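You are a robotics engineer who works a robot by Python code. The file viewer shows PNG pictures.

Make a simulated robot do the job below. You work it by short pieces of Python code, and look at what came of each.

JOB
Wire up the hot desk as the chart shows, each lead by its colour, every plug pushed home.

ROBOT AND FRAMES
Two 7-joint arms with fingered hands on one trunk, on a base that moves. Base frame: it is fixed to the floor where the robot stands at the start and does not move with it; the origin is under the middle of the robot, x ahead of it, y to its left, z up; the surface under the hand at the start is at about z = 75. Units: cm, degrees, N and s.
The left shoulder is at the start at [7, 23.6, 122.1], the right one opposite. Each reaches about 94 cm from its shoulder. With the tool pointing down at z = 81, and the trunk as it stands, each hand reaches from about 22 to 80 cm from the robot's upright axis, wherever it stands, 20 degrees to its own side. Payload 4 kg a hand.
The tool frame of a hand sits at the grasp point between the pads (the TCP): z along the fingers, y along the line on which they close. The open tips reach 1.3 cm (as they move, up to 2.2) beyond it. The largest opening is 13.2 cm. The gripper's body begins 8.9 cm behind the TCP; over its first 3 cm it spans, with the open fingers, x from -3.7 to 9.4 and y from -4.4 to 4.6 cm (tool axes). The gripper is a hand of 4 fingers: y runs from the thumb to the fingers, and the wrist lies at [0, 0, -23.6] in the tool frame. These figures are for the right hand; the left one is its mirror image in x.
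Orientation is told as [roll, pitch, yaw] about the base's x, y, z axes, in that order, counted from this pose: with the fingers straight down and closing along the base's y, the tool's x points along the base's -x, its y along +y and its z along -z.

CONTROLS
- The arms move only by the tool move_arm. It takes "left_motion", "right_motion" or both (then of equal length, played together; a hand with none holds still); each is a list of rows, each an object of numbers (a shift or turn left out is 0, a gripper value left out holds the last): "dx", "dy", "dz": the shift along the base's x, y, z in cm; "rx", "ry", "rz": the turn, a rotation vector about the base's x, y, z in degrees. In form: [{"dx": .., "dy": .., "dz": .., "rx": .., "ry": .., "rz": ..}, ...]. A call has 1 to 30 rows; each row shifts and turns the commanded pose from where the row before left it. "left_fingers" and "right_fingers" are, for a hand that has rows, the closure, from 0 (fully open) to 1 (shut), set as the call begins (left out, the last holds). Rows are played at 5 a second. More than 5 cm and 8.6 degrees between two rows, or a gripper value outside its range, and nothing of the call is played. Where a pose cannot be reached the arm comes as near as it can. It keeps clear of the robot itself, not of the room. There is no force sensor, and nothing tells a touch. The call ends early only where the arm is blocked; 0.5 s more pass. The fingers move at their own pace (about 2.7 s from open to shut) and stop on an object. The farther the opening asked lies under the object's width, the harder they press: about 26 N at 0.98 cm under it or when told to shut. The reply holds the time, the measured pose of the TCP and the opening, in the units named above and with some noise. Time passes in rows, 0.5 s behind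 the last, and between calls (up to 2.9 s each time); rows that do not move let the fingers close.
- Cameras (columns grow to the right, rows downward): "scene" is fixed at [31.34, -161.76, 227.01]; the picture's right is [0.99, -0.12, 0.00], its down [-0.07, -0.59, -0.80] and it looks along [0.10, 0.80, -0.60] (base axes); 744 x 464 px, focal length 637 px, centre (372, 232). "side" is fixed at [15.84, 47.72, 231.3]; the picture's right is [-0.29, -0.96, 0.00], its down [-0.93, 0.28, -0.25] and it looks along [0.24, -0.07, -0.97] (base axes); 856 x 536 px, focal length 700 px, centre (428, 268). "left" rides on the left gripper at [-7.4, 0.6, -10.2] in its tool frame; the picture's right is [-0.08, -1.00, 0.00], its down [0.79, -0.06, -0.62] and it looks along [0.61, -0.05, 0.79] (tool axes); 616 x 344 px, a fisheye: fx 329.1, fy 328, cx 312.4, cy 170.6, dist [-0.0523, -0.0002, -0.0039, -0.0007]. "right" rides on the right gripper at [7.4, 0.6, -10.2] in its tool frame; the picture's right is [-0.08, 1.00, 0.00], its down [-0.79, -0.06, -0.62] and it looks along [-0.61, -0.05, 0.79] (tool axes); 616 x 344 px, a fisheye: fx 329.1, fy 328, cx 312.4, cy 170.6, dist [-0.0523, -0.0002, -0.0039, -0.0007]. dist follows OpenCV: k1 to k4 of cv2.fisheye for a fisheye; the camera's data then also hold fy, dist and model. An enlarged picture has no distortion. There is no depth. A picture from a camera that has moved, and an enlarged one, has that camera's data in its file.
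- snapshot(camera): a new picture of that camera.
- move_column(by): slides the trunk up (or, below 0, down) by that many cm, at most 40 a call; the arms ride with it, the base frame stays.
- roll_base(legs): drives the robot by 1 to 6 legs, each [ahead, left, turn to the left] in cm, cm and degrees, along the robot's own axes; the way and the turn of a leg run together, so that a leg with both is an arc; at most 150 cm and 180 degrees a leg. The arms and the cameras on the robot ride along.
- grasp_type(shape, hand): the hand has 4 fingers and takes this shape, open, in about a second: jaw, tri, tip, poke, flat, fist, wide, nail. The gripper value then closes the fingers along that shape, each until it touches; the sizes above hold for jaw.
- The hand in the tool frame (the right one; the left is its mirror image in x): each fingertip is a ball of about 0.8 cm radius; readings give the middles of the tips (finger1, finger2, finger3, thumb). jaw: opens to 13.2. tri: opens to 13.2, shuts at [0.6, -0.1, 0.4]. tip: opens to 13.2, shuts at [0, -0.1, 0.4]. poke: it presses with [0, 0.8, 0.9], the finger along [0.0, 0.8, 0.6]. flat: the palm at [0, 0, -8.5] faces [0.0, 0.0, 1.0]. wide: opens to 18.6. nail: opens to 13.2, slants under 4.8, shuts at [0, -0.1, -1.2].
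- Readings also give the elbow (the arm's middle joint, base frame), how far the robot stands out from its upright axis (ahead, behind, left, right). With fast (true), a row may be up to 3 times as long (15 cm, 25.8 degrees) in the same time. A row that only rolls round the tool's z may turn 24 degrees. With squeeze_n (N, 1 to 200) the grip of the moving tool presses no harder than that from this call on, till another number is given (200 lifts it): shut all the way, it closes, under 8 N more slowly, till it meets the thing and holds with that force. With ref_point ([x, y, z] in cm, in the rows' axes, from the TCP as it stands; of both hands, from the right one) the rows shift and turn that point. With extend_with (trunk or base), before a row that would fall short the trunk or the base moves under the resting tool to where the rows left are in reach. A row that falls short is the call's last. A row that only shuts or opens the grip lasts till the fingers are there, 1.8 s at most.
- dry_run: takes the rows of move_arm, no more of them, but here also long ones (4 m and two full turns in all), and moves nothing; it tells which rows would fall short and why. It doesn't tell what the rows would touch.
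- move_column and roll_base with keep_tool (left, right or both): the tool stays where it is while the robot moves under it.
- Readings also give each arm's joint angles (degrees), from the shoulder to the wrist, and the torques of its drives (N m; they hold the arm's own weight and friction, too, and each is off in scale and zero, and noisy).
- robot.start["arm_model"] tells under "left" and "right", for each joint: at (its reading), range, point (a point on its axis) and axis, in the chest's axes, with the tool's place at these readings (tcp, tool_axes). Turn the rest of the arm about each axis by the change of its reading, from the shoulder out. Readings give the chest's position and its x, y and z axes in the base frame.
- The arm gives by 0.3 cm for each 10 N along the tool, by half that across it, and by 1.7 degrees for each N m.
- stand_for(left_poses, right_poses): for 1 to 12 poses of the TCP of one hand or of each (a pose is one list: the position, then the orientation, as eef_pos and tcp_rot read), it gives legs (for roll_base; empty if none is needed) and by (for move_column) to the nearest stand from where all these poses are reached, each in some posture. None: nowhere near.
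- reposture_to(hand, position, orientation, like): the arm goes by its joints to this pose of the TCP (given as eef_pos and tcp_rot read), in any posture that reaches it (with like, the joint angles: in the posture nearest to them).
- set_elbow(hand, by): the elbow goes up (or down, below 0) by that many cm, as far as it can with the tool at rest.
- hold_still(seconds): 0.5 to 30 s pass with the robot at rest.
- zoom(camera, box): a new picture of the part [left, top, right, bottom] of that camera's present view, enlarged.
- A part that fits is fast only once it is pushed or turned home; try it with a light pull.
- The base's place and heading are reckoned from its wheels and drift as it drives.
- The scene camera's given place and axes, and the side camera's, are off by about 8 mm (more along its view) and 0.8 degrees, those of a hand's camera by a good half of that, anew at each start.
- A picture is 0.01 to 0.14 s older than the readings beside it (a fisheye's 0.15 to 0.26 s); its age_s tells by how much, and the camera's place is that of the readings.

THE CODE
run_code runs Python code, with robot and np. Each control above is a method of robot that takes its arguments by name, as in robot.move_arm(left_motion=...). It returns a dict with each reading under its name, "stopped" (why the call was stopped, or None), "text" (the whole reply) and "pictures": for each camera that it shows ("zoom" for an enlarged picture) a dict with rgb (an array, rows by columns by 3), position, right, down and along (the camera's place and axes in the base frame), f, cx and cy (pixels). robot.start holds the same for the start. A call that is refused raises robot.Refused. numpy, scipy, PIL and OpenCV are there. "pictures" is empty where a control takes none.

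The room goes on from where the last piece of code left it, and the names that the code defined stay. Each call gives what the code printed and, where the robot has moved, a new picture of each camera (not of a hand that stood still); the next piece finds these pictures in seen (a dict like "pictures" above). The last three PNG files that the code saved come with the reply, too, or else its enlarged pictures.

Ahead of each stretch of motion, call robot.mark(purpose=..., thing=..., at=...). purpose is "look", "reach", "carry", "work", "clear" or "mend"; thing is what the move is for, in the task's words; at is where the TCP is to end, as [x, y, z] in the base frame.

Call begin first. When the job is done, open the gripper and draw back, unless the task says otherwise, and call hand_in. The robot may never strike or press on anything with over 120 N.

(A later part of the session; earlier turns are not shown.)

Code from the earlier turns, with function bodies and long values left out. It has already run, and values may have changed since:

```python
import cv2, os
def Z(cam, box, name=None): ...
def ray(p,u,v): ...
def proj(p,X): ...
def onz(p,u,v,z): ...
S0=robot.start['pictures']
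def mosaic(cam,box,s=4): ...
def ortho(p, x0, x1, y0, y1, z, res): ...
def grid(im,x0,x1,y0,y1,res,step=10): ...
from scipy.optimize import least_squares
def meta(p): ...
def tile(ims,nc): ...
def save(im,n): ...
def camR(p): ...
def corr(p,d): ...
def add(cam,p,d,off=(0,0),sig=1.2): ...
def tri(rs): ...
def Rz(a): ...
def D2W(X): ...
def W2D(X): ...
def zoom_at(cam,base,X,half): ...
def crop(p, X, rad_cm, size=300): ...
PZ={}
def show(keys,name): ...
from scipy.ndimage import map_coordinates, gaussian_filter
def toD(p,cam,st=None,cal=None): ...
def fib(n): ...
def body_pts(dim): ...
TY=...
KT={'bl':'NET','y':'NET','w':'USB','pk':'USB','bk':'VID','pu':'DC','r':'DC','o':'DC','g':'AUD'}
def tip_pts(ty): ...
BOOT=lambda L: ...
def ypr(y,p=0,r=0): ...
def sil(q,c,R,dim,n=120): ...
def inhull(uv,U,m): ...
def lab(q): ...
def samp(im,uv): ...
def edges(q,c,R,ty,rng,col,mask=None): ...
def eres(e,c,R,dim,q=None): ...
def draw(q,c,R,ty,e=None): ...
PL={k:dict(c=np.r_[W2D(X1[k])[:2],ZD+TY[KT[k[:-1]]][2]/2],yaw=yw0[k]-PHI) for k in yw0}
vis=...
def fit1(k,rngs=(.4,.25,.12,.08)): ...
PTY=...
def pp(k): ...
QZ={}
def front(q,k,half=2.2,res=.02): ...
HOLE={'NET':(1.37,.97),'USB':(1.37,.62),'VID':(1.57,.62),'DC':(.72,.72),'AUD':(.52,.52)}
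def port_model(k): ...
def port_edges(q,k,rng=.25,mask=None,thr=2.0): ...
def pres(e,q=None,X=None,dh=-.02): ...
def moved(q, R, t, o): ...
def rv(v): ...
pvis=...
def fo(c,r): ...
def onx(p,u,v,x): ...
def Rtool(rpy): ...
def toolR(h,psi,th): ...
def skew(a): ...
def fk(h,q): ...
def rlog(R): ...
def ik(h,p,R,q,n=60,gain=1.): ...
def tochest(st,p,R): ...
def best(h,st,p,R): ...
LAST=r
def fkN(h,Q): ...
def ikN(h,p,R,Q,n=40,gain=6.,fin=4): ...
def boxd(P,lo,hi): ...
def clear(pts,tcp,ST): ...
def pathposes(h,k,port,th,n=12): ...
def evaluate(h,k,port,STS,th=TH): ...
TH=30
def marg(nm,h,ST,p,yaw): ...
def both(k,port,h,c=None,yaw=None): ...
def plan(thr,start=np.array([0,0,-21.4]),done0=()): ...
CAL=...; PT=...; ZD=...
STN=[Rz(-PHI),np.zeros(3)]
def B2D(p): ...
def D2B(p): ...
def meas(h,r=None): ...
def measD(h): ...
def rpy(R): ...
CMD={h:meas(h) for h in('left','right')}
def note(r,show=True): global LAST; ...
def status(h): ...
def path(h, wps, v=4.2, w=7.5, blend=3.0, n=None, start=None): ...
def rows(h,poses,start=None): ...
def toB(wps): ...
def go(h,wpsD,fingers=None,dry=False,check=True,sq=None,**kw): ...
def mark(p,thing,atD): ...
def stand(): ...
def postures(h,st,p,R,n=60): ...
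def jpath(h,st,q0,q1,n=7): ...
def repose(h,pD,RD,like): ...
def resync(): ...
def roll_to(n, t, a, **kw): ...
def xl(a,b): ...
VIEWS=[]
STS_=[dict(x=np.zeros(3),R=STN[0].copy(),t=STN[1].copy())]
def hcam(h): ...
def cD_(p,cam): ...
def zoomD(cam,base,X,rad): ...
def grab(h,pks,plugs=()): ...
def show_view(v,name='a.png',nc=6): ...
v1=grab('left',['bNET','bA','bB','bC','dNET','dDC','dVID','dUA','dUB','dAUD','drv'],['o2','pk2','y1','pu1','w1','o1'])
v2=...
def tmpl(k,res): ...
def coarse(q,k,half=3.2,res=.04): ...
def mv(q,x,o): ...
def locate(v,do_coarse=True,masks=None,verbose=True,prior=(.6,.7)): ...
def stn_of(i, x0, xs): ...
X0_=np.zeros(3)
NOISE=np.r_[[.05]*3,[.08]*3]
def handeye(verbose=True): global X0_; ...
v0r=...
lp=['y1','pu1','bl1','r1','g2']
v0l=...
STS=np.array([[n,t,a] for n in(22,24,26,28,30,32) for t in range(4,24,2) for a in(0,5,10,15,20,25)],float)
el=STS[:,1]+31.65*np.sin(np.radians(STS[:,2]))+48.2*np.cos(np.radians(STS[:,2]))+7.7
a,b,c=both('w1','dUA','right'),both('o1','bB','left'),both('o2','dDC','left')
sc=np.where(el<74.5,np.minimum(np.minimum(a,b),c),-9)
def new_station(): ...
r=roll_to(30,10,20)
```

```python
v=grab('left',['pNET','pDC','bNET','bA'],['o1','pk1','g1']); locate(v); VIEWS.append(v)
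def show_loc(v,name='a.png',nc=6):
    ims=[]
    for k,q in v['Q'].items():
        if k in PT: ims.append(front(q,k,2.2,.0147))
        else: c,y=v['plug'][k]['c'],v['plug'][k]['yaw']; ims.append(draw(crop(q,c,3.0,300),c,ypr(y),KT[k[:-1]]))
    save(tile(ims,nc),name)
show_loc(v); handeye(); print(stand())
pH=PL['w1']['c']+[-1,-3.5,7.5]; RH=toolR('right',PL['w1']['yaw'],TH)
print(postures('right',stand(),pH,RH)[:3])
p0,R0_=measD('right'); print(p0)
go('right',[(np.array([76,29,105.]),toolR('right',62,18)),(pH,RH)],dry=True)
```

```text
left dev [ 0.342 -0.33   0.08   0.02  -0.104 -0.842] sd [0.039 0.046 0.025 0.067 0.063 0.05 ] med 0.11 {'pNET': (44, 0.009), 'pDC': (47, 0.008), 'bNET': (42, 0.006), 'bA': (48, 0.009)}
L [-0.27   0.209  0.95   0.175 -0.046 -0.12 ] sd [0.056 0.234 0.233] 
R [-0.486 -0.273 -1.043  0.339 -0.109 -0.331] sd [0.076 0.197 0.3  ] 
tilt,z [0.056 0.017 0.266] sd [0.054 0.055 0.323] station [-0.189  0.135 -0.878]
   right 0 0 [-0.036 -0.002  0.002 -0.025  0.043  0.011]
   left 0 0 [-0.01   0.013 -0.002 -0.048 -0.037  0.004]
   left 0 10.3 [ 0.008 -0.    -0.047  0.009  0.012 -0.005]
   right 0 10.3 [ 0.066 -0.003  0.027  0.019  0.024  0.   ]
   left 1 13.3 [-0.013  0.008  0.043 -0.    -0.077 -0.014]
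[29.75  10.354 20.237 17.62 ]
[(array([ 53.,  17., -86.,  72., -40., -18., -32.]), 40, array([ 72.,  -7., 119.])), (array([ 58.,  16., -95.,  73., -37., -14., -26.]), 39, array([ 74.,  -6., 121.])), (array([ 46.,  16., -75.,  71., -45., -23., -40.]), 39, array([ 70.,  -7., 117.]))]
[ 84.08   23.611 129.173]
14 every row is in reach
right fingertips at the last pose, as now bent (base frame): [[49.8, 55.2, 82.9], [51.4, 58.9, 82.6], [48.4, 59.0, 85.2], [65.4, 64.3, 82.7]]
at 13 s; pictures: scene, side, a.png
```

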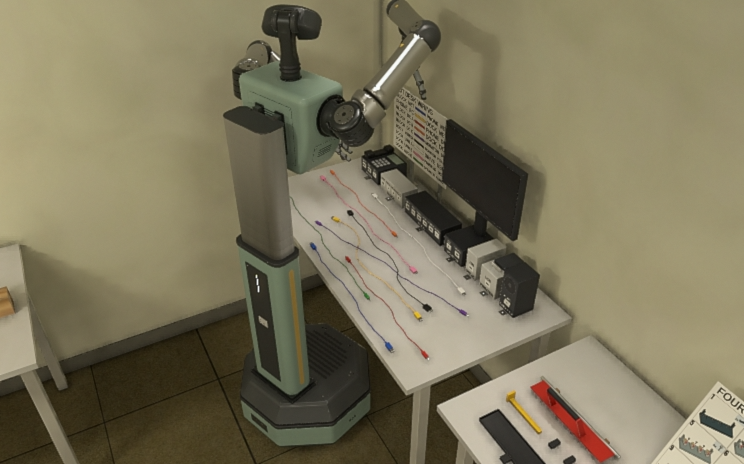

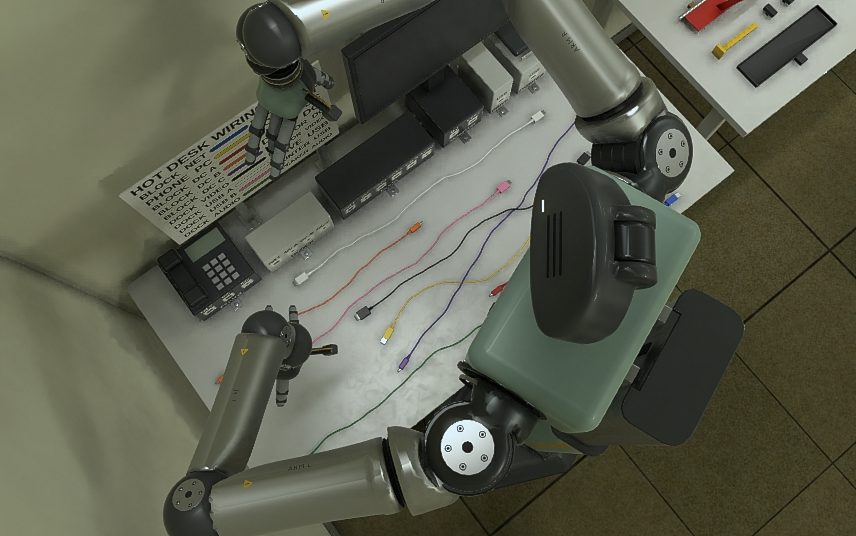

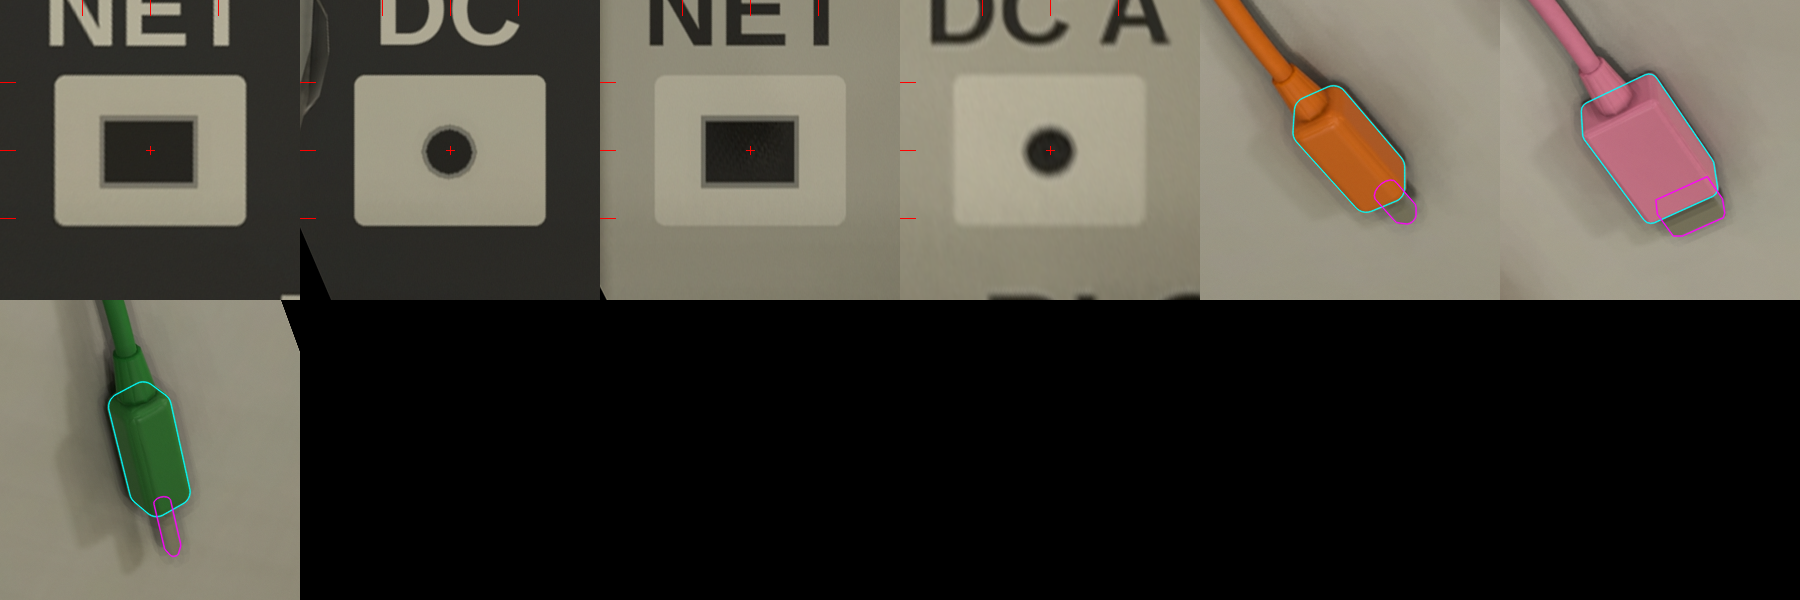

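```python
mark('reach','white lead',PL['w1']['c']+[0,0,.9])
r=go('right',[(np.array([76,29,105.]),toolR('right',62,18)),(pH,RH)],fingers=0.77)
print(LAST['right_fingertips'])
```

```text
right t 16.5 D [77.748 35.009 83.186] meas-cmd(D) [-0.137 -0.545 -0.011] [ 0.05 -0.07  0.35] w 3.13 q [74.2, 10.9, -125.3, 77.0, -19.3, -6.3, -4.2] chest z 139.9
[[2.28, 10.1, -1.03], [-0.01, 2.28, 0.48], [-2.32, 10.13, -1.09], [0.07, -2.43, 0.24]]
at 16 s; pictures: scene, right, side
```

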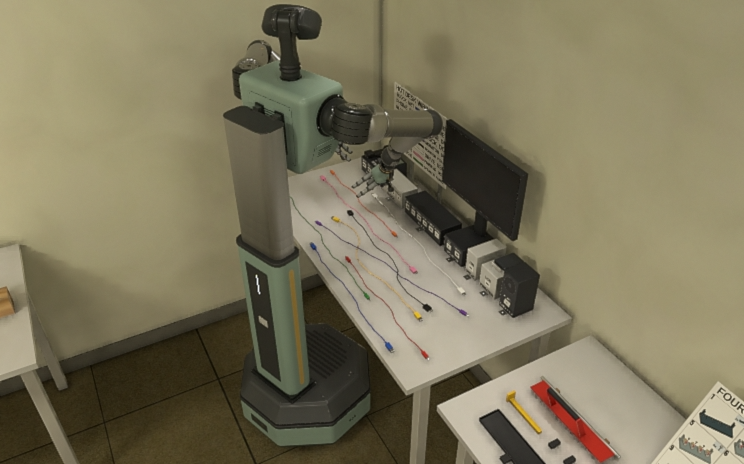

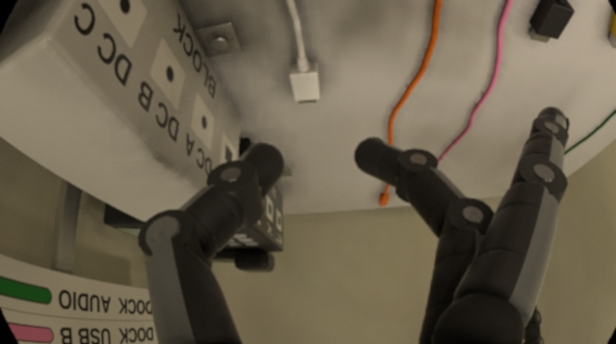

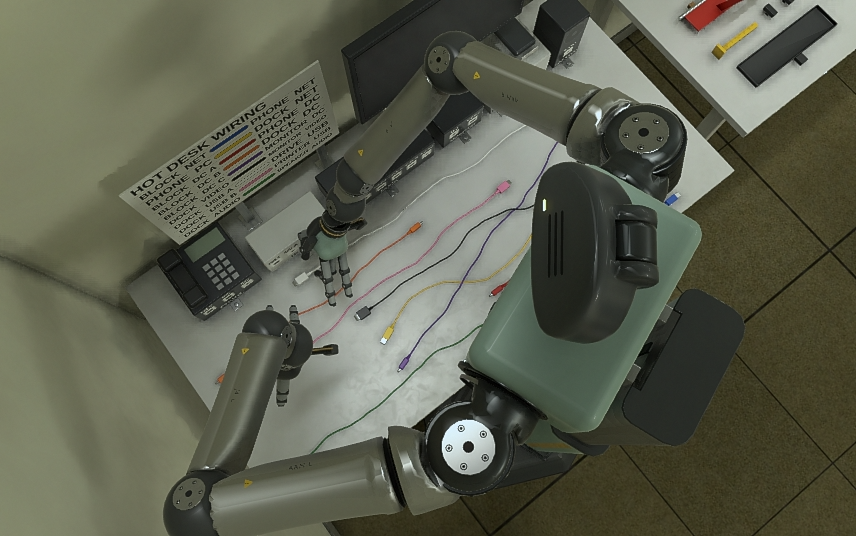

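```python
CAMT={'right':(np.array([7.4,.6,-10.2]),None),'left':(np.array([-7.4,.6,-10.2]),None)}
for h in('left','right'):
    p,R=np.array(robot.start[h+'_eef_pos']),Rtool(robot.start[h+'_tcp_rot']); c=S0[h]
    CAMT[h]=(R.T@(c['position']-p),R.T@camR(c)); print(h,CAMT[h][0])
def tcp_from_cam(h,c):
    R=camR(c)@CAMT[h][1].T; return np.array(c['position'])-R@CAMT[h][0],R
c=hcam('right'); p,R=tcp_from_cam('right',c); print(B2D(p),STN[0]@(p-CMD['right'][0]),np.degrees(rlog(R@CMD['right'][1].T)))
print(LAST['right_joint torques'])
v=grab('right',['bC','bB','bA'],['w1','o1','bk1']); locate(v); show_loc(v)
p=Z('side',[270,200,400,310],'b.png'); p=Z('scene',[340,140,430,215],'c.png')
```

```text
left [ -7.212   0.538 -10.262]
right [  7.35   0.67 -10.23]
[77.837 35.089 83.058] [-0.049 -0.466 -0.139] [ 0.102 -0.197  0.382]
[20.98, -0.01, 6.31, 0.04, 1.09, -0.11, -0.1]
right dev [ 0.082  0.332  0.138 -0.183  0.572 -0.487] sd [0.04  0.022 0.021 0.049 0.121 0.044] med 0.13 {'bC': (47, 0.007), 'bB': (48, 0.006), 'bA': (48, 0.004)}
at 16 s; pictures: a.png, b.png, c.png
```

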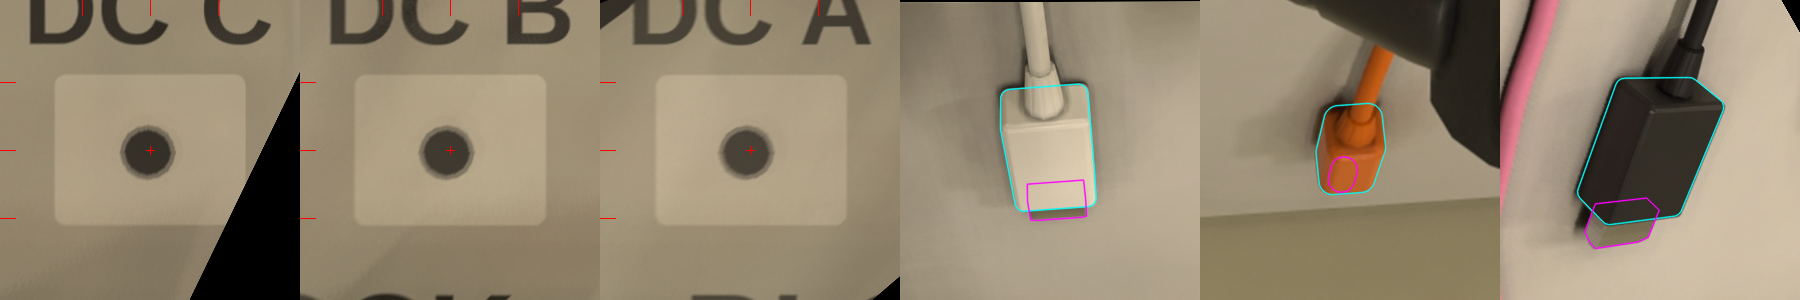

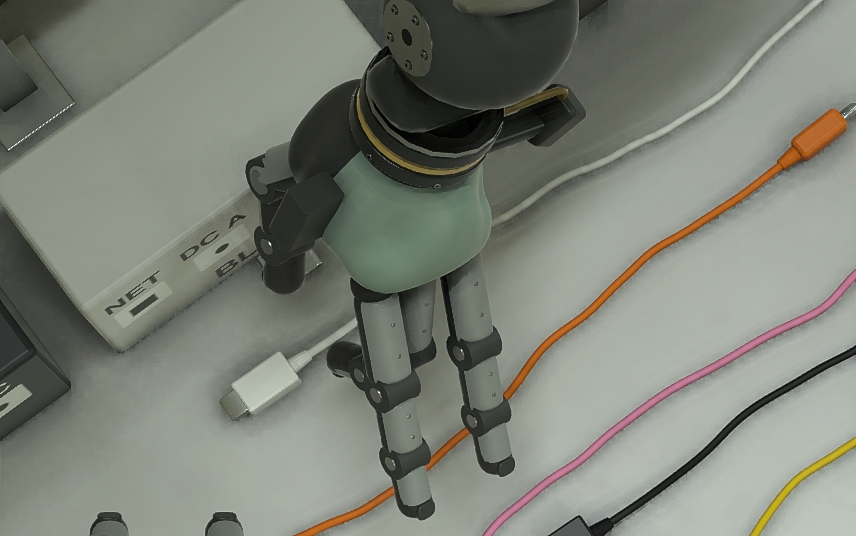

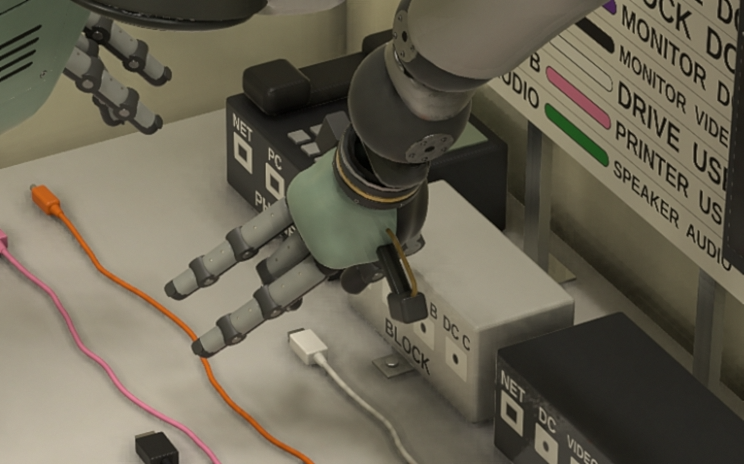

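```python
print(LAST['text'])
VIEWS.append(v); handeye()
def toolcam(h,p):
    # camera in the tool frame, calibrated
    q=dict(p); q['position']=CAMT[h][0].copy(); R=CAMT[h][1]; q['right'],q['down'],q['along']=R[:,0],R[:,1],R[:,2]
    q=corr(q,CAL[h]); q['cx']-=.5; q['cy']-=.5; return q
zz=robot.zoom(camera='right',box=[130,100,510,344])['pictures']['zoom']; q=toolcam('right',zz); im=zz['rgb'].copy()
for t in LAST['right_fingertips']:
    h_=cv2.convexHull(proj(q,np.array(t)+.8*fib(300)).astype(np.float32)); cv2.polylines(im,[h_.astype(np.int32)],True,(0,255,0),1)
for y in range(-8,12):
    for z in range(-8,3):
        u=proj(q,np.array([1.0,y,z])); cv2.circle(im,(int(u[0]),int(u[1])),1,(255,0,0) if y%5 and z%4 else (255,255,0),-1)
save(cv2.resize(im,None,fx=2,fy=2),'a.png')
b=toolcam('right',v['base'])
for nm,uv in dict(th_mid=(162,228),th_dist=(230,174),f_dist=(421,158),f_mid=(474,214)).items(): print(nm,onx(b,*uv,1.0))
```

```text
clock: 16.5
left_eef_pos: [37.78, 70.8, 92.99]
left_tcp_rot: [0.1, 14.9, -102.6]
left_grip_width: 13.18
left_shape: tip
left_fingertips: [[-2.32, 10.19, -1.13], [-0.01, 7.4, 0.47], [2.37, 10.24, -1.24], [-0.01, -7.64, 0.44]]
left_joint angles: [86.0, 48.9, -118.0, 117.5, -65.9, -31.0, 101.4]
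left_joint torques: [23.18, 0.79, 10.03, 1.1, -0.09, -0.23, 0.02]
left_elbow: [14.7, 76.59, 136.71]
right_eef_pos: [58.47, 61.23, 82.91]
right_tcp_rot: [-0.1, -30.0, 111.6]
right_grip_width: 3.13
right_shape: tip
right_fingertips: [[2.28, 10.1, -1.03], [-0.01, 2.28, 0.48], [-2.32, 10.13, -1.09], [0.07, -2.43, 0.24]]
right_joint angles: [74.2, 10.9, -125.3, 77.0, -19.3, -6.3, -4.2]
right_joint torques: [20.98, -0.01, 6.31, 0.04, 1.09, -0.11, -0.1]
right_elbow: [71.47, 26.44, 128.78]
right joints allow a turn about the tool's z of: [270.0, -180.0]
trunk travel left (down, up): [-87.7, 6.3]
robot x, y, heading: [23.66, 19.98, 42.7]
stands out: [59.7, 28.8, 55.9, 35.7]
chest position: [24.01, 20.13, 139.9]
chest axes: [[0.7356, 0.6774, -0.0037], [-0.6774, 0.7356, -0.001], [0.0021, 0.0032, 1.0]]
L [-0.262 -0.146  1.256  0.176 -0.087 -0.076] sd [0.042 0.143 0.149] 
R [-0.501 -0.511 -0.642  0.392 -0.223 -0.182] sd [0.055 0.17  0.143] 
tilt,z [0.03  0.016 0.745] sd [0.043 0.051 0.209] station [-0.251  0.171 -0.98 ]
   right 0 0 [-0.079  0.016 -0.025 -0.024 -0.003  0.089]
   left 0 0 [-0.021 -0.008 -0.016 -0.027 -0.033 -0.047]
   left 0 10.3 [ 0.039 -0.021 -0.056  0.025  0.01  -0.056]
   right 0 10.3 [ 0.025  0.008  0.     0.02  -0.022  0.078]
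   left 1 13.3 [-0.026 -0.048  0.046  0.021 -0.084  0.146]
   right 1 16.5 [ 0.099  0.06   0.035 -0.107  0.473 -0.226]
th_mid [ 1.    -5.381 -3.749]
th_dist [ 1.    -3.449 -1.001]
f_dist [ 1.     3.754 -0.714]
f_mid [ 1.     4.788 -3.851]
at 16 s; pictures: a.png
```

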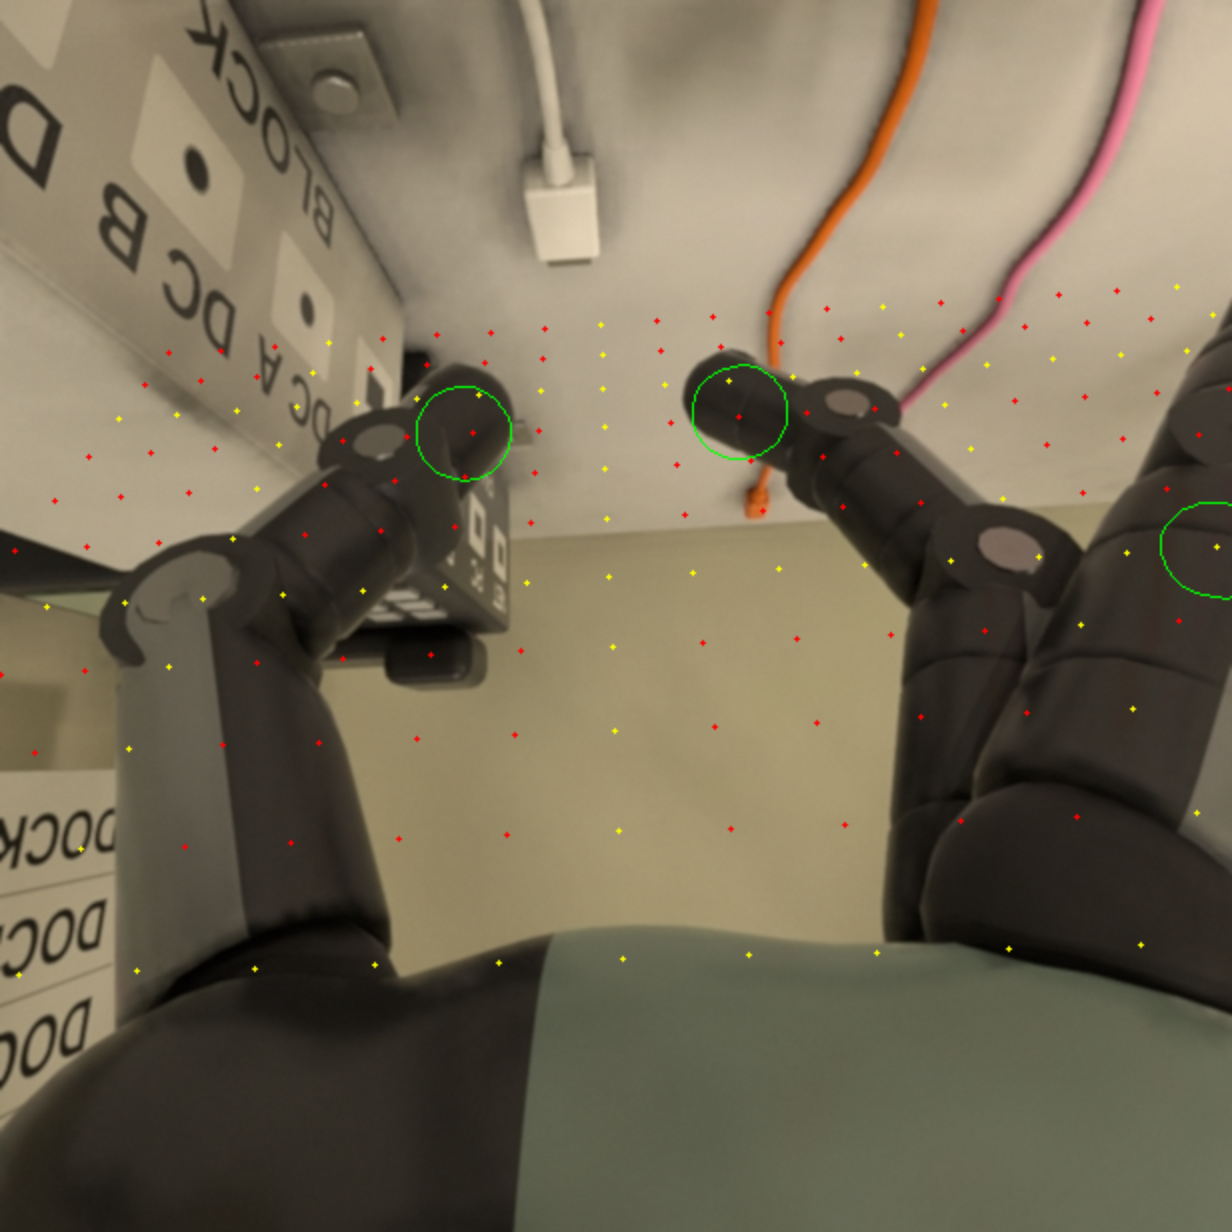

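```python
def atpose(z,v):
    q=dict(z); q['cx']=z['cx']-.5; q['cy']=z['cy']-.5; q['position']=v['pose'][0]; R=v['pose'][1]; q['right'],q['down'],q['along']=R[:,0],R[:,1],R[:,2]; q.pop('lab',None); return q
def tool_from_view(v):
    q=toolcam(v['h'],meta(v['base'])); R=v['pose'][1]@camR(q).T; return v['pose'][0]-R@q['position'],R
pt_,Rt_=tool_from_view(v); print(pt_,measD('right')[0],np.degrees(rlog(Rt_@measD('right')[1].T)))
tips=[pt_+Rt_@np.array(t) for t in LAST['right_fingertips']]; ims=[]; TV={}
for i in(1,3,0):
    for cam in('right','side','scene'):
        z=zoomD(cam,v['base'] if cam=='right' else S0[cam],tips[i],2.5)
        q=crop(atpose(z,v) if cam=='right' else toD(z,cam),tips[i],2.5,500); TV[i,cam]=q; im=q['rgb'].copy()
        im=(255*(im/255.)**.55).astype(np.uint8)
        cv2.circle(im,(250,250),80,(0,255,0),1); ims.append(im)
save(tile(ims,3),'a.png')
b0=toolcam('right',S0['right'])
for nm,uv in dict(th_mid=(150,238),th_dist=(156,178)).items(): print(nm,onx(b0,*uv,1.0))
bb=atpose(v['base'],v)
for uv in[(437,5),(433,50),(418,80),(395,112),(390,135)]: print('orange',onz(bb,*uv,ZD+.2))
```

```text
[77.923 35.125 83.535] [77.728 34.997 83.654] [-0.142  0.321 -0.194]
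th_mid [ 1.    -5.702 -4.213]
th_dist [ 1.    -6.748 -0.968]
orange [71.374 33.352 75.342]
orange [70.926 37.003 75.342]
orange [71.382 40.04  75.342]
orange [72.508 44.027 75.342]
orange [72.465 47.764 75.342]
at 16 s; pictures: a.png
```

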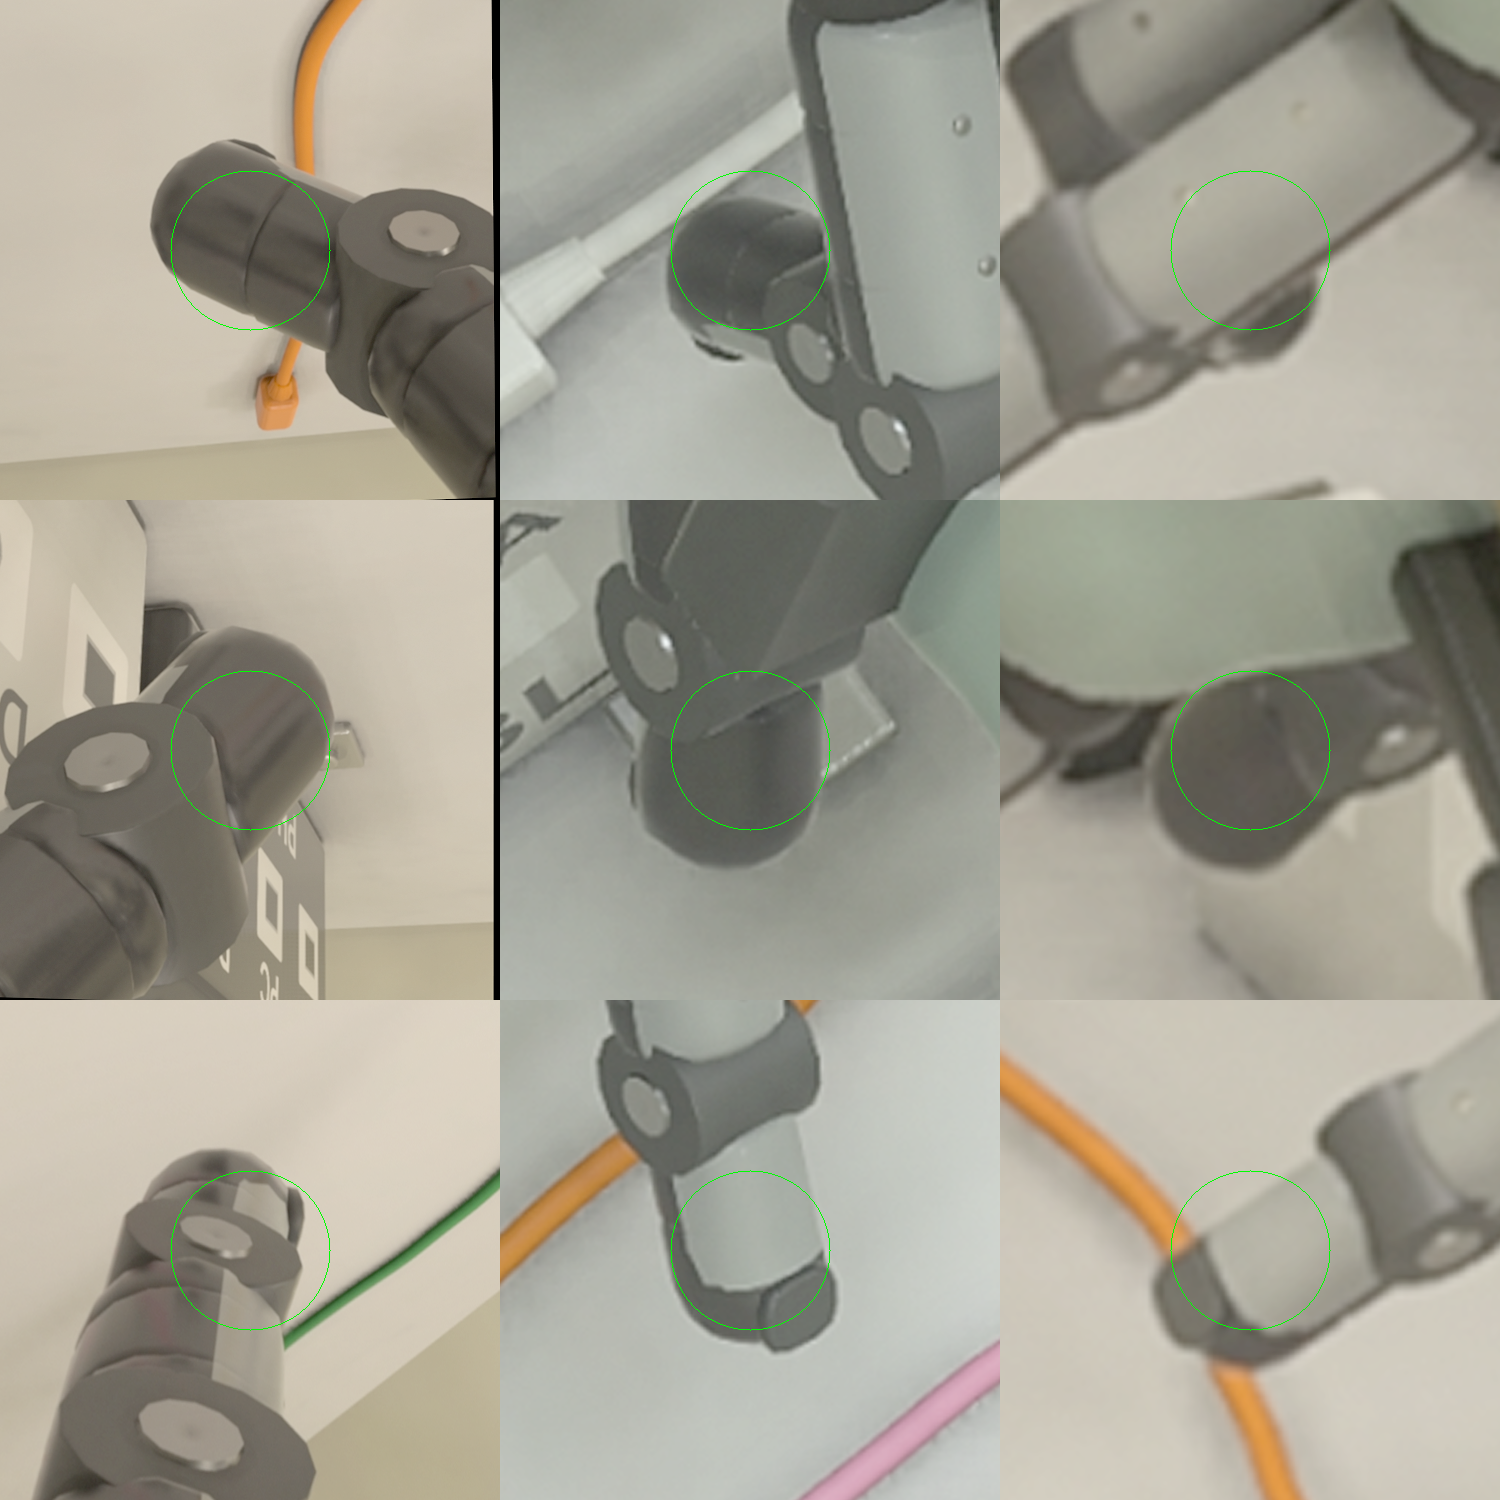

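```python
cl={1:dict(right=(230,222),side=(245,272)),3:dict(right=(240,218),side=(227,278),scene=(241,281)),0:dict(right=(222,230),side=(252,265),scene=(243,285))}
TP={}
for i in cl:
    rs=[ray(TV[i,c],*uv) for c,uv in cl[i].items()]; X=tri(rs); TP[i]=X
    print(i,X,'in tool',Rt_.T@(X-pt_),'read',LAST['right_fingertips'][i],'miss',[float(np.linalg.norm(np.cross(X-o,d)).round(3)) for o,d in rs],'vs robot',X-(measD('right')[0]+measD('right')[1]@np.array(LAST['right_fingertips'][i])))
```

```text
1 [75.701 35.608 82.702] in tool [0.045 2.229 0.946] read [-0.01, 2.28, 0.48] miss [0.087, 0.087] vs robot [ 0.247  0.318 -0.539]
3 [80.472 35.464 82.73 ] in tool [ 0.051 -2.544  0.886] read [0.07, -2.43, 0.24] miss [0.082, 0.04, 0.045] vs robot [ 0.313  0.455 -0.685]
0 [67.757 32.982 82.921] in tool [ 2.386 10.112 -0.613] read [2.28, 10.1, -1.03] miss [0.115, 0.066, 0.062] vs robot [ 0.175  0.278 -0.472]
at 16 s; pictures: none, as the robot has not moved
```

```python
TIPC=[]  # (hand, point in true camera frame, point in tool frame, sigma)
for i in TP: TIPC.append(('right',v['pose'][1].T@(TP[i]-v['pose'][0]),np.array(LAST['right_fingertips'][i])+([0,0,.18] if i==3 else 0),.07))
for h in CAMT:
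    s=1 if h=='right' else -1; r_=np.array([-.08,s*1.,0]); a_=np.array([-s*.61,-.05,.79])
    print(h,CAMT[h][0],CAMT[h][1].T.round(3).tolist())
NOISE=np.r_[[.1]*3,[.25]*3]
def handeye(verbose=True):
    global X0_
    ns=len(STS_); Ws=[np.linalg.cholesky(np.linalg.inv(np.linalg.inv(v['info'])+np.diag(NOISE**2))).T for v in VIEWS]
    def dev(v,x):
        q=toD(meta(v['base']),v['h'],stn_of(v['st'],x[12:15],x[15+3*v['st']:18+3*v['st']]),cal=x[:6] if v['h']=='left' else x[6:12])
        return np.r_[v['pose'][0]-q['position'],np.degrees(rlog(v['pose'][1]@camR(q).T))]
    def f(x):
        r=[W@dev(v,x) for v,W in zip(VIEWS,Ws)]; sg=np.array([.35,.35,.7,.3,.3,.3])
        for h,pc,pt,s in TIPC:
            c=x[:6] if h=='left' else x[6:12]; r.append((CAMT[h][0]+CAMT[h][1]@(c[:3]+rv(c[3:])@pc)-pt)/s)
        return np.concatenate(r+[x[:6]/sg,x[6:12]/sg,x[12:15]/[.15,.15,.6],x[15:]/1.5])
    x=np.r_[CAL['left'],CAL['right'],X0_,np.concatenate([S['x'] for S in STS_])]
    s=least_squares(f,x,loss='soft_l1',f_scale=2); x=s.x; sd=np.sqrt(np.diag(np.linalg.inv(s.jac.T@s.jac)))
    CAL['left'],CAL['right'],X0_=x[:6],x[6:12],x[12:15]
    for i,S in enumerate(STS_): S['x']=x[15+3*i:18+3*i]
    STN[:]=stn_of(ns-1,X0_,STS_[-1]['x'])
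    if verbose:
        print('L',x[:6],'sd',sd[:3],'\nR',x[6:12],'sd',sd[6:9],'\ntilt,z',X0_,'sd',sd[12:15],'station',STS_[-1]['x'])
        for v in VIEWS[-(verbose if verbose is not True else 8):]: print('  ',v['h'],v['st'],v['t'],dev(v,x))
handeye()
pt_,Rt_=tool_from_view(v); print(pt_,measD('right')[0],np.degrees(rlog(Rt_@measD('right')[1].T)))
for i in TP: print(i,Rt_.T@(TP[i]-pt_),LAST['right_fingertips'][i])
```

```text
right [  7.35   0.67 -10.23] [[-0.079, 0.997, -0.001], [-0.785, -0.062, -0.616], [-0.614, -0.048, 0.788]]
left [ -7.212   0.538 -10.262] [[-0.078, -0.997, -0.004], [0.786, -0.059, -0.616], [0.614, -0.051, 0.788]]
L [-0.271  0.127  0.949  0.143 -0.084 -0.059] sd [0.069 0.09  0.092] 
R [-0.456 -0.217 -0.962  0.35  -0.216 -0.062] sd [0.051 0.053 0.043] 
tilt,z [0.036 0.018 0.332] sd [0.08  0.089 0.108] station [-0.133  0.226 -0.853]
   right 0 0 [-0.119  0.001 -0.042 -0.081  0.068  0.201]
   left 0 0 [-0.001 -0.008 -0.013 -0.03  -0.07  -0.014]
   left 0 10.3 [ 0.116  0.01  -0.045 -0.005  0.036 -0.027]
   right 0 10.3 [-0.016 -0.006 -0.017 -0.037  0.049  0.19 ]
   left 1 13.3 [-0.031 -0.087  0.054 -0.021 -0.082  0.027]
   right 1 16.5 [ 0.052  0.091  0.054 -0.163  0.363 -0.311]
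[77.968 35.302 83.129] [77.793 35.15  83.242] [-0.198  0.21  -0.279]
1 [-0.006  2.272  0.502] [-0.01, 2.28, 0.48]
3 [ 0.007 -2.501  0.449] [0.07, -2.43, 0.24]
0 [ 2.324 10.157 -1.064] [2.28, 10.1, -1.03]
at 16 s; pictures: none, as the robot has not moved
```

```python
OFF={h:(np.zeros(3),np.eye(3)) for h in CMD}
def fix(v):
    h=v['h']; p,R=tool_from_view(v); OFF[h]=(p-B2D(CMD[h][0]),R@(STN[0]@CMD[h][1]).T); return p,R
def cmdD(h): return B2D(CMD[h][0])+OFF[h][0],OFF[h][1]@STN[0]@CMD[h][1]
def goT(h,wps,**kw): return go(h,[(p-OFF[h][0],OFF[h][1].T@R) for p,R in wps],**kw)
CMD['right']=meas('right'); fix(v)
TH=28
def grasp_pose(h,c,yaw,g=1.95,L=2.8,up=0.,skew=0.,side=0.,th=None):
    # pinch axis g behind the body's front, thumb tip on the desk (+up)
    th=TH if th is None else th
    R=toolR(h,yaw+skew,th); u=Rz(yaw)[:,0]
    pin=np.r_[c[:2],ZD+.9+up]+u*(L/2-g)+Rz(yaw)[:,1]*side
    return pin-R[:,2]*.45,R
pG,RG=grasp_pose('right',PL['w1']['c'],PL['w1']['yaw'],side=2.2,up=.6,skew=2); print(pG)
mark('reach','white lead',pG-[0,0,.6])
r=goT('right',[(np.r_[pG[:2],82.]+[-.2,-1.2,0],RG),(pG+[0,0,2],RG),(pG,RG)],fingers=.51,v=1.5,blend=1.)
print(LAST['right_fingertips'])
```

```text
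[76.675 38.345 77.039]
right t 19.2 D [76.492 38.335 77.345] meas-cmd(D) [-0.009  0.142  0.193] [ 0.24  0.06 -0.45] w 6.41 q [64.5, 2.2, -122.6, 59.4, -20.9, -2.2, -10.4] chest z 139.93
[[2.28, 10.1, -1.03], [-0.13, 3.97, 0.54], [-2.24, 10.14, -0.96], [-0.06, -4.08, 0.45]]
at 19 s; pictures: scene, right, side
```

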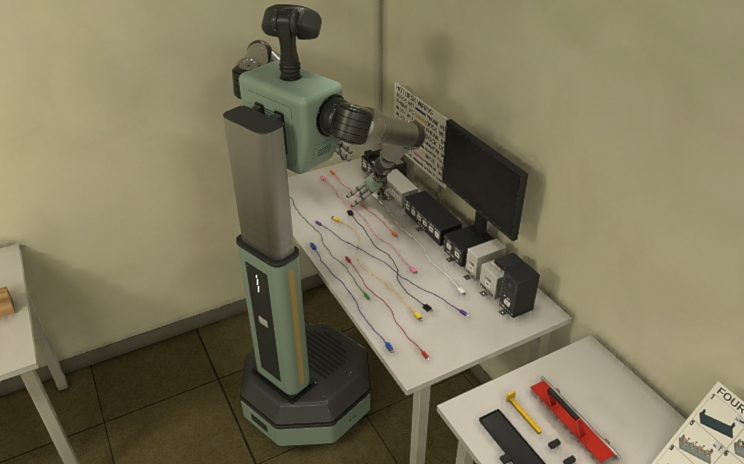

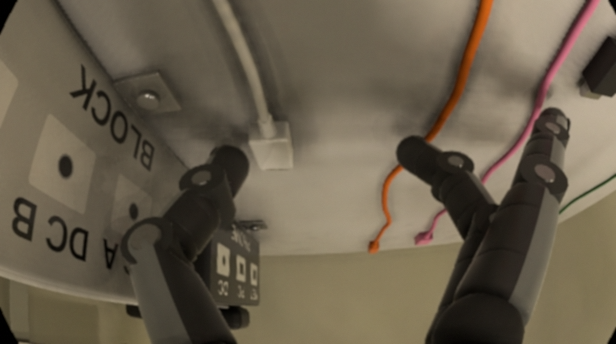

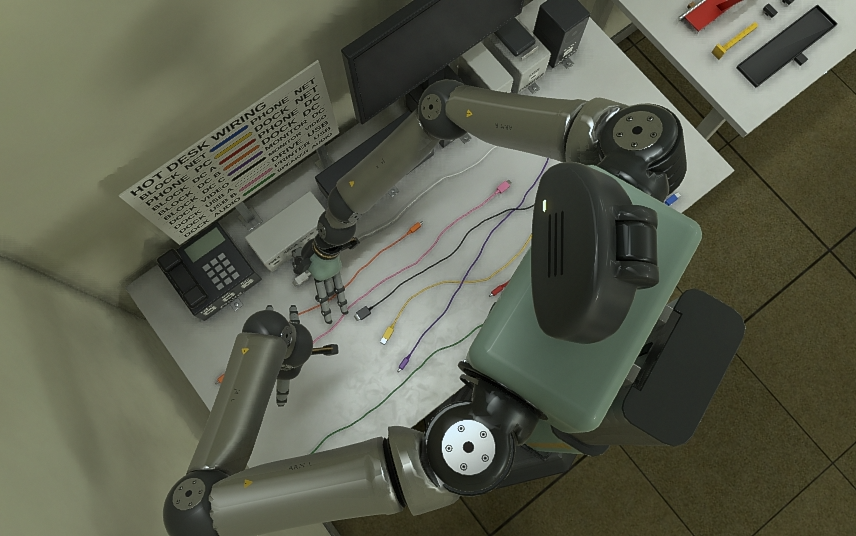

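```python
v=grab('right',['bB','pDC','pPC','pNET'],['w1','o1','pk1']); locate(v); show_loc(v,'a.png',4)
p,R=tool_from_view(v); print(p,measD('right')[0],np.degrees(rlog(R@measD('right')[1].T)),'target',pG,np.degrees(rlog(R@RG.T)))
for t in LAST['right_fingertips']: print((p+R@np.array(t))-[0,0,ZD])
print(LAST['right_joint torques'])
```

```text
right dev [ 0.07   0.143 -0.192 -0.193 -0.092  0.35 ] sd [0.025 0.017 0.022 0.038 0.062 0.044] med 0.1 {'bB': (48, 0.006), 'pDC': (43, 0.005), 'pPC': (41, 0.007), 'pNET': (39, 0.007)}
[76.674 38.411 77.079] [76.492 38.335 77.345] [-0.151 -0.125  0.361] target [76.675 38.345 77.039] [ 0.287 -0.278  0.192]
[66.612 35.769  1.714]
[72.701 38.724  1.504]
[66.503 39.781  3.794]
[80.751 38.736  1.589]
[19.63, -2.21, 5.71, 0.22, 0.95, 0.0, -0.1]
at 19 s; pictures: a.png
```

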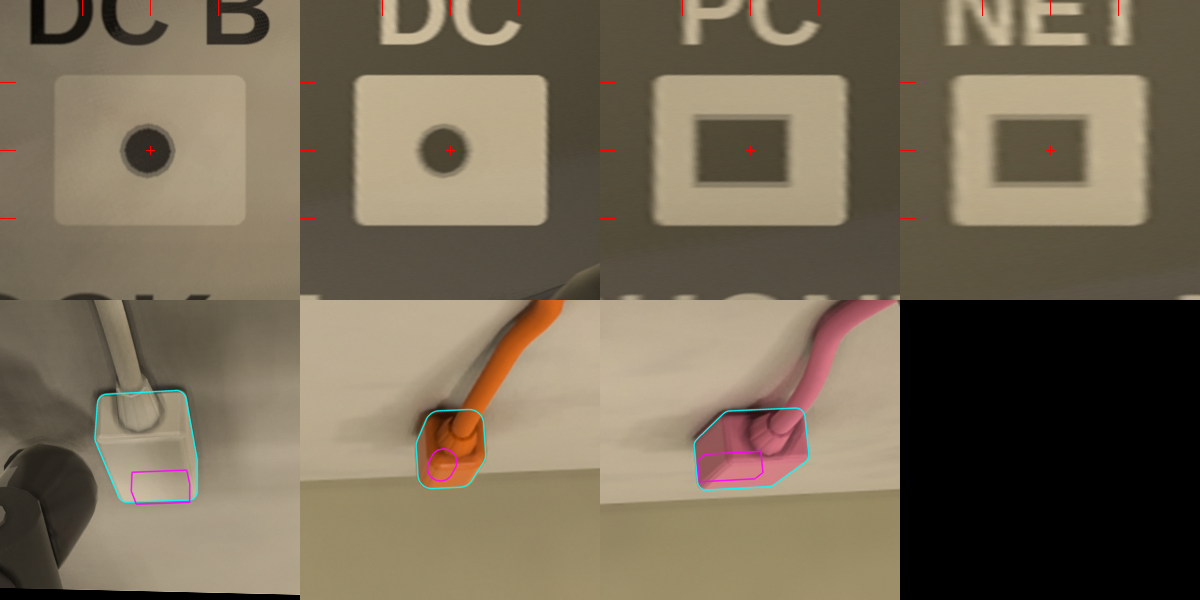

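```python
VIEWS.append(v); fix(v)
p1,R1=grasp_pose('right',PL['w1']['c'],PL['w1']['yaw'],side=2.2,up=.1,skew=2)
mark('reach','white lead',p1+[.8,0,0])
r=goT('right',[(p1,R1)],n=2)
r=goT('right',[(p1+[.85,0,0],R1)],n=5,fingers=.815)
print(LAST['right_fingertips'],LAST['right_joint torques'])
```

```text
right t 19.9 D [76.505 38.211 76.895] meas-cmd(D) [0.003 0.083 0.282] [ 0.02  0.04 -0.22] w 6.37 q [64.0, 1.6, -122.7, 58.0, -21.3, -1.6, -10.5] chest z 139.94
right t 21.4 D [77.379 38.335 77.074] meas-cmd(D) [0.027 0.207 0.462] [ 0.02  0.3  -0.17] w 2.12 q [64.2, 1.3, -122.5, 56.3, -21.6, 0.2, -10.9] chest z 139.82
[[2.32, 8.64, 0.02], [0.08, 1.03, 0.13], [-2.38, 8.26, 0.2], [0.03, -1.76, 0.15]] [17.57, -1.52, 3.63, -1.88, 0.29, -0.41, -0.16]
at 21 s; pictures: scene, right, side
```

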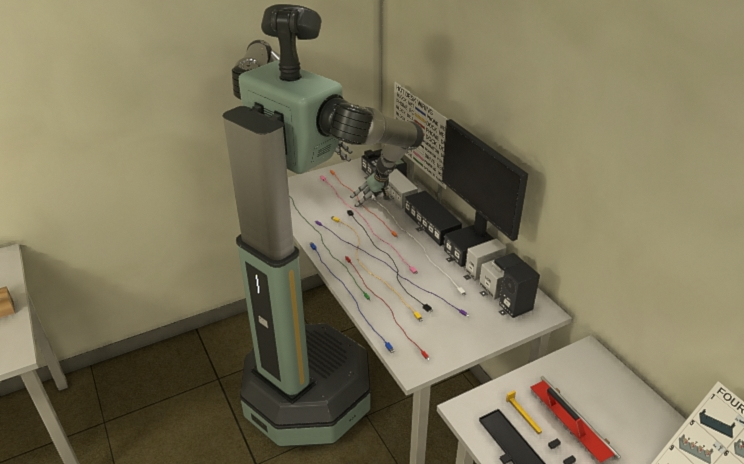

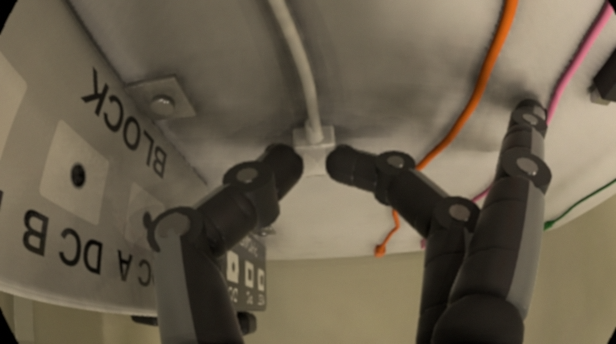

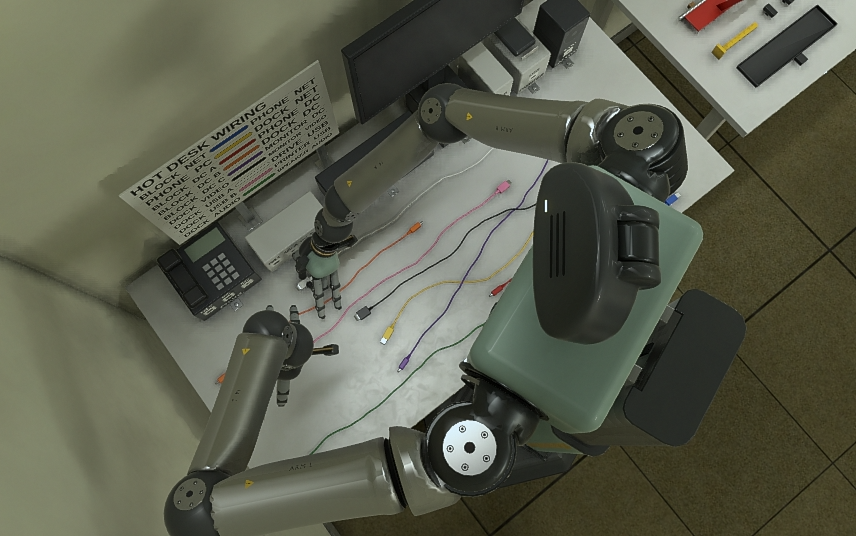

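```python
print(LAST['text'])
zz=robot.zoom(camera='right',box=[240,80,400,240])['pictures']['zoom']; save((255*(zz['rgb']/255.)**.7).astype(np.uint8),'a.png')
zz=robot.zoom(camera='right',box=[420,40,600,220])['pictures']['zoom']; save((255*(zz['rgb']/255.)**.7).astype(np.uint8),'b.png')
Z('side',[270,240,390,330],'c.png')
v=grab('right',['bB','pDC','pPC','pNET'],['o1']); locate(v)
p,R=tool_from_view(v); print(p,np.degrees(rlog(R@R1.T)))
for t in LAST['right_fingertips']: print((p+R@np.array(t))-[0,0,ZD])
```

```text
clock: 21.4
left_eef_pos: [37.81, 70.68, 93.09]
left_tcp_rot: [0.1, 14.9, -102.6]
left_grip_width: 13.18
left_shape: tip
left_fingertips: [[-2.32, 10.19, -1.13], [-0.01, 7.4, 0.47], [2.37, 10.24, -1.24], [-0.01, -7.64, 0.44]]
left_joint angles: [86.0, 48.9, -118.0, 117.4, -65.8, -31.0, 101.3]
left_joint torques: [22.26, 0.26, 9.39, 0.43, 0.0, -0.14, -0.09]
left_elbow: [14.7, 76.73, 136.37]
right_eef_pos: [56.87, 64.01, 76.74]
right_tcp_rot: [0.4, -27.9, 112.9]
right_grip_width: 2.12
right_shape: tip
right_fingertips: [[2.32, 8.64, 0.02], [0.08, 1.03, 0.13], [-2.38, 8.26, 0.2], [0.03, -1.76, 0.15]]
right_joint angles: [64.2, 1.3, -122.5, 56.3, -21.6, 0.2, -10.9]
right_joint torques: [17.57, -1.52, 3.63, -1.88, 0.29, -0.41, -0.16]
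right_elbow: [66.27, 29.09, 123.49]
right joints allow a turn about the tool's z of: [270.0, -180.0]
trunk travel left (down, up): [-87.7, 6.3]
robot x, y, heading: [23.66, 19.98, 42.7]
stands out: [60.1, 28.8, 55.8, 30.6]
chest position: [23.89, 20.07, 139.82]
chest axes: [[0.7356, 0.6774, -0.0025], [-0.6774, 0.7356, -0.0008], [0.0013, 0.0023, 1.0]]
right dev [ 0.091  0.11  -0.306 -0.138 -0.385  0.226] sd [0.048 0.03  0.032 0.049 0.106 0.083] med 0.13 {'bB': (48, 0.003), 'pDC': (41, 0.005), 'pPC': (39, 0.006), 'pNET': (39, 0.005)}
[77.426 38.4   76.711] [-0.173 -0.077  0.216]
[68.819 36.229  0.458]
[76.397 38.375  1.416]
[69.133 40.475  2.493]
[79.185 38.47   1.425]
at 21 s; pictures: a.png, b.png, c.png
```

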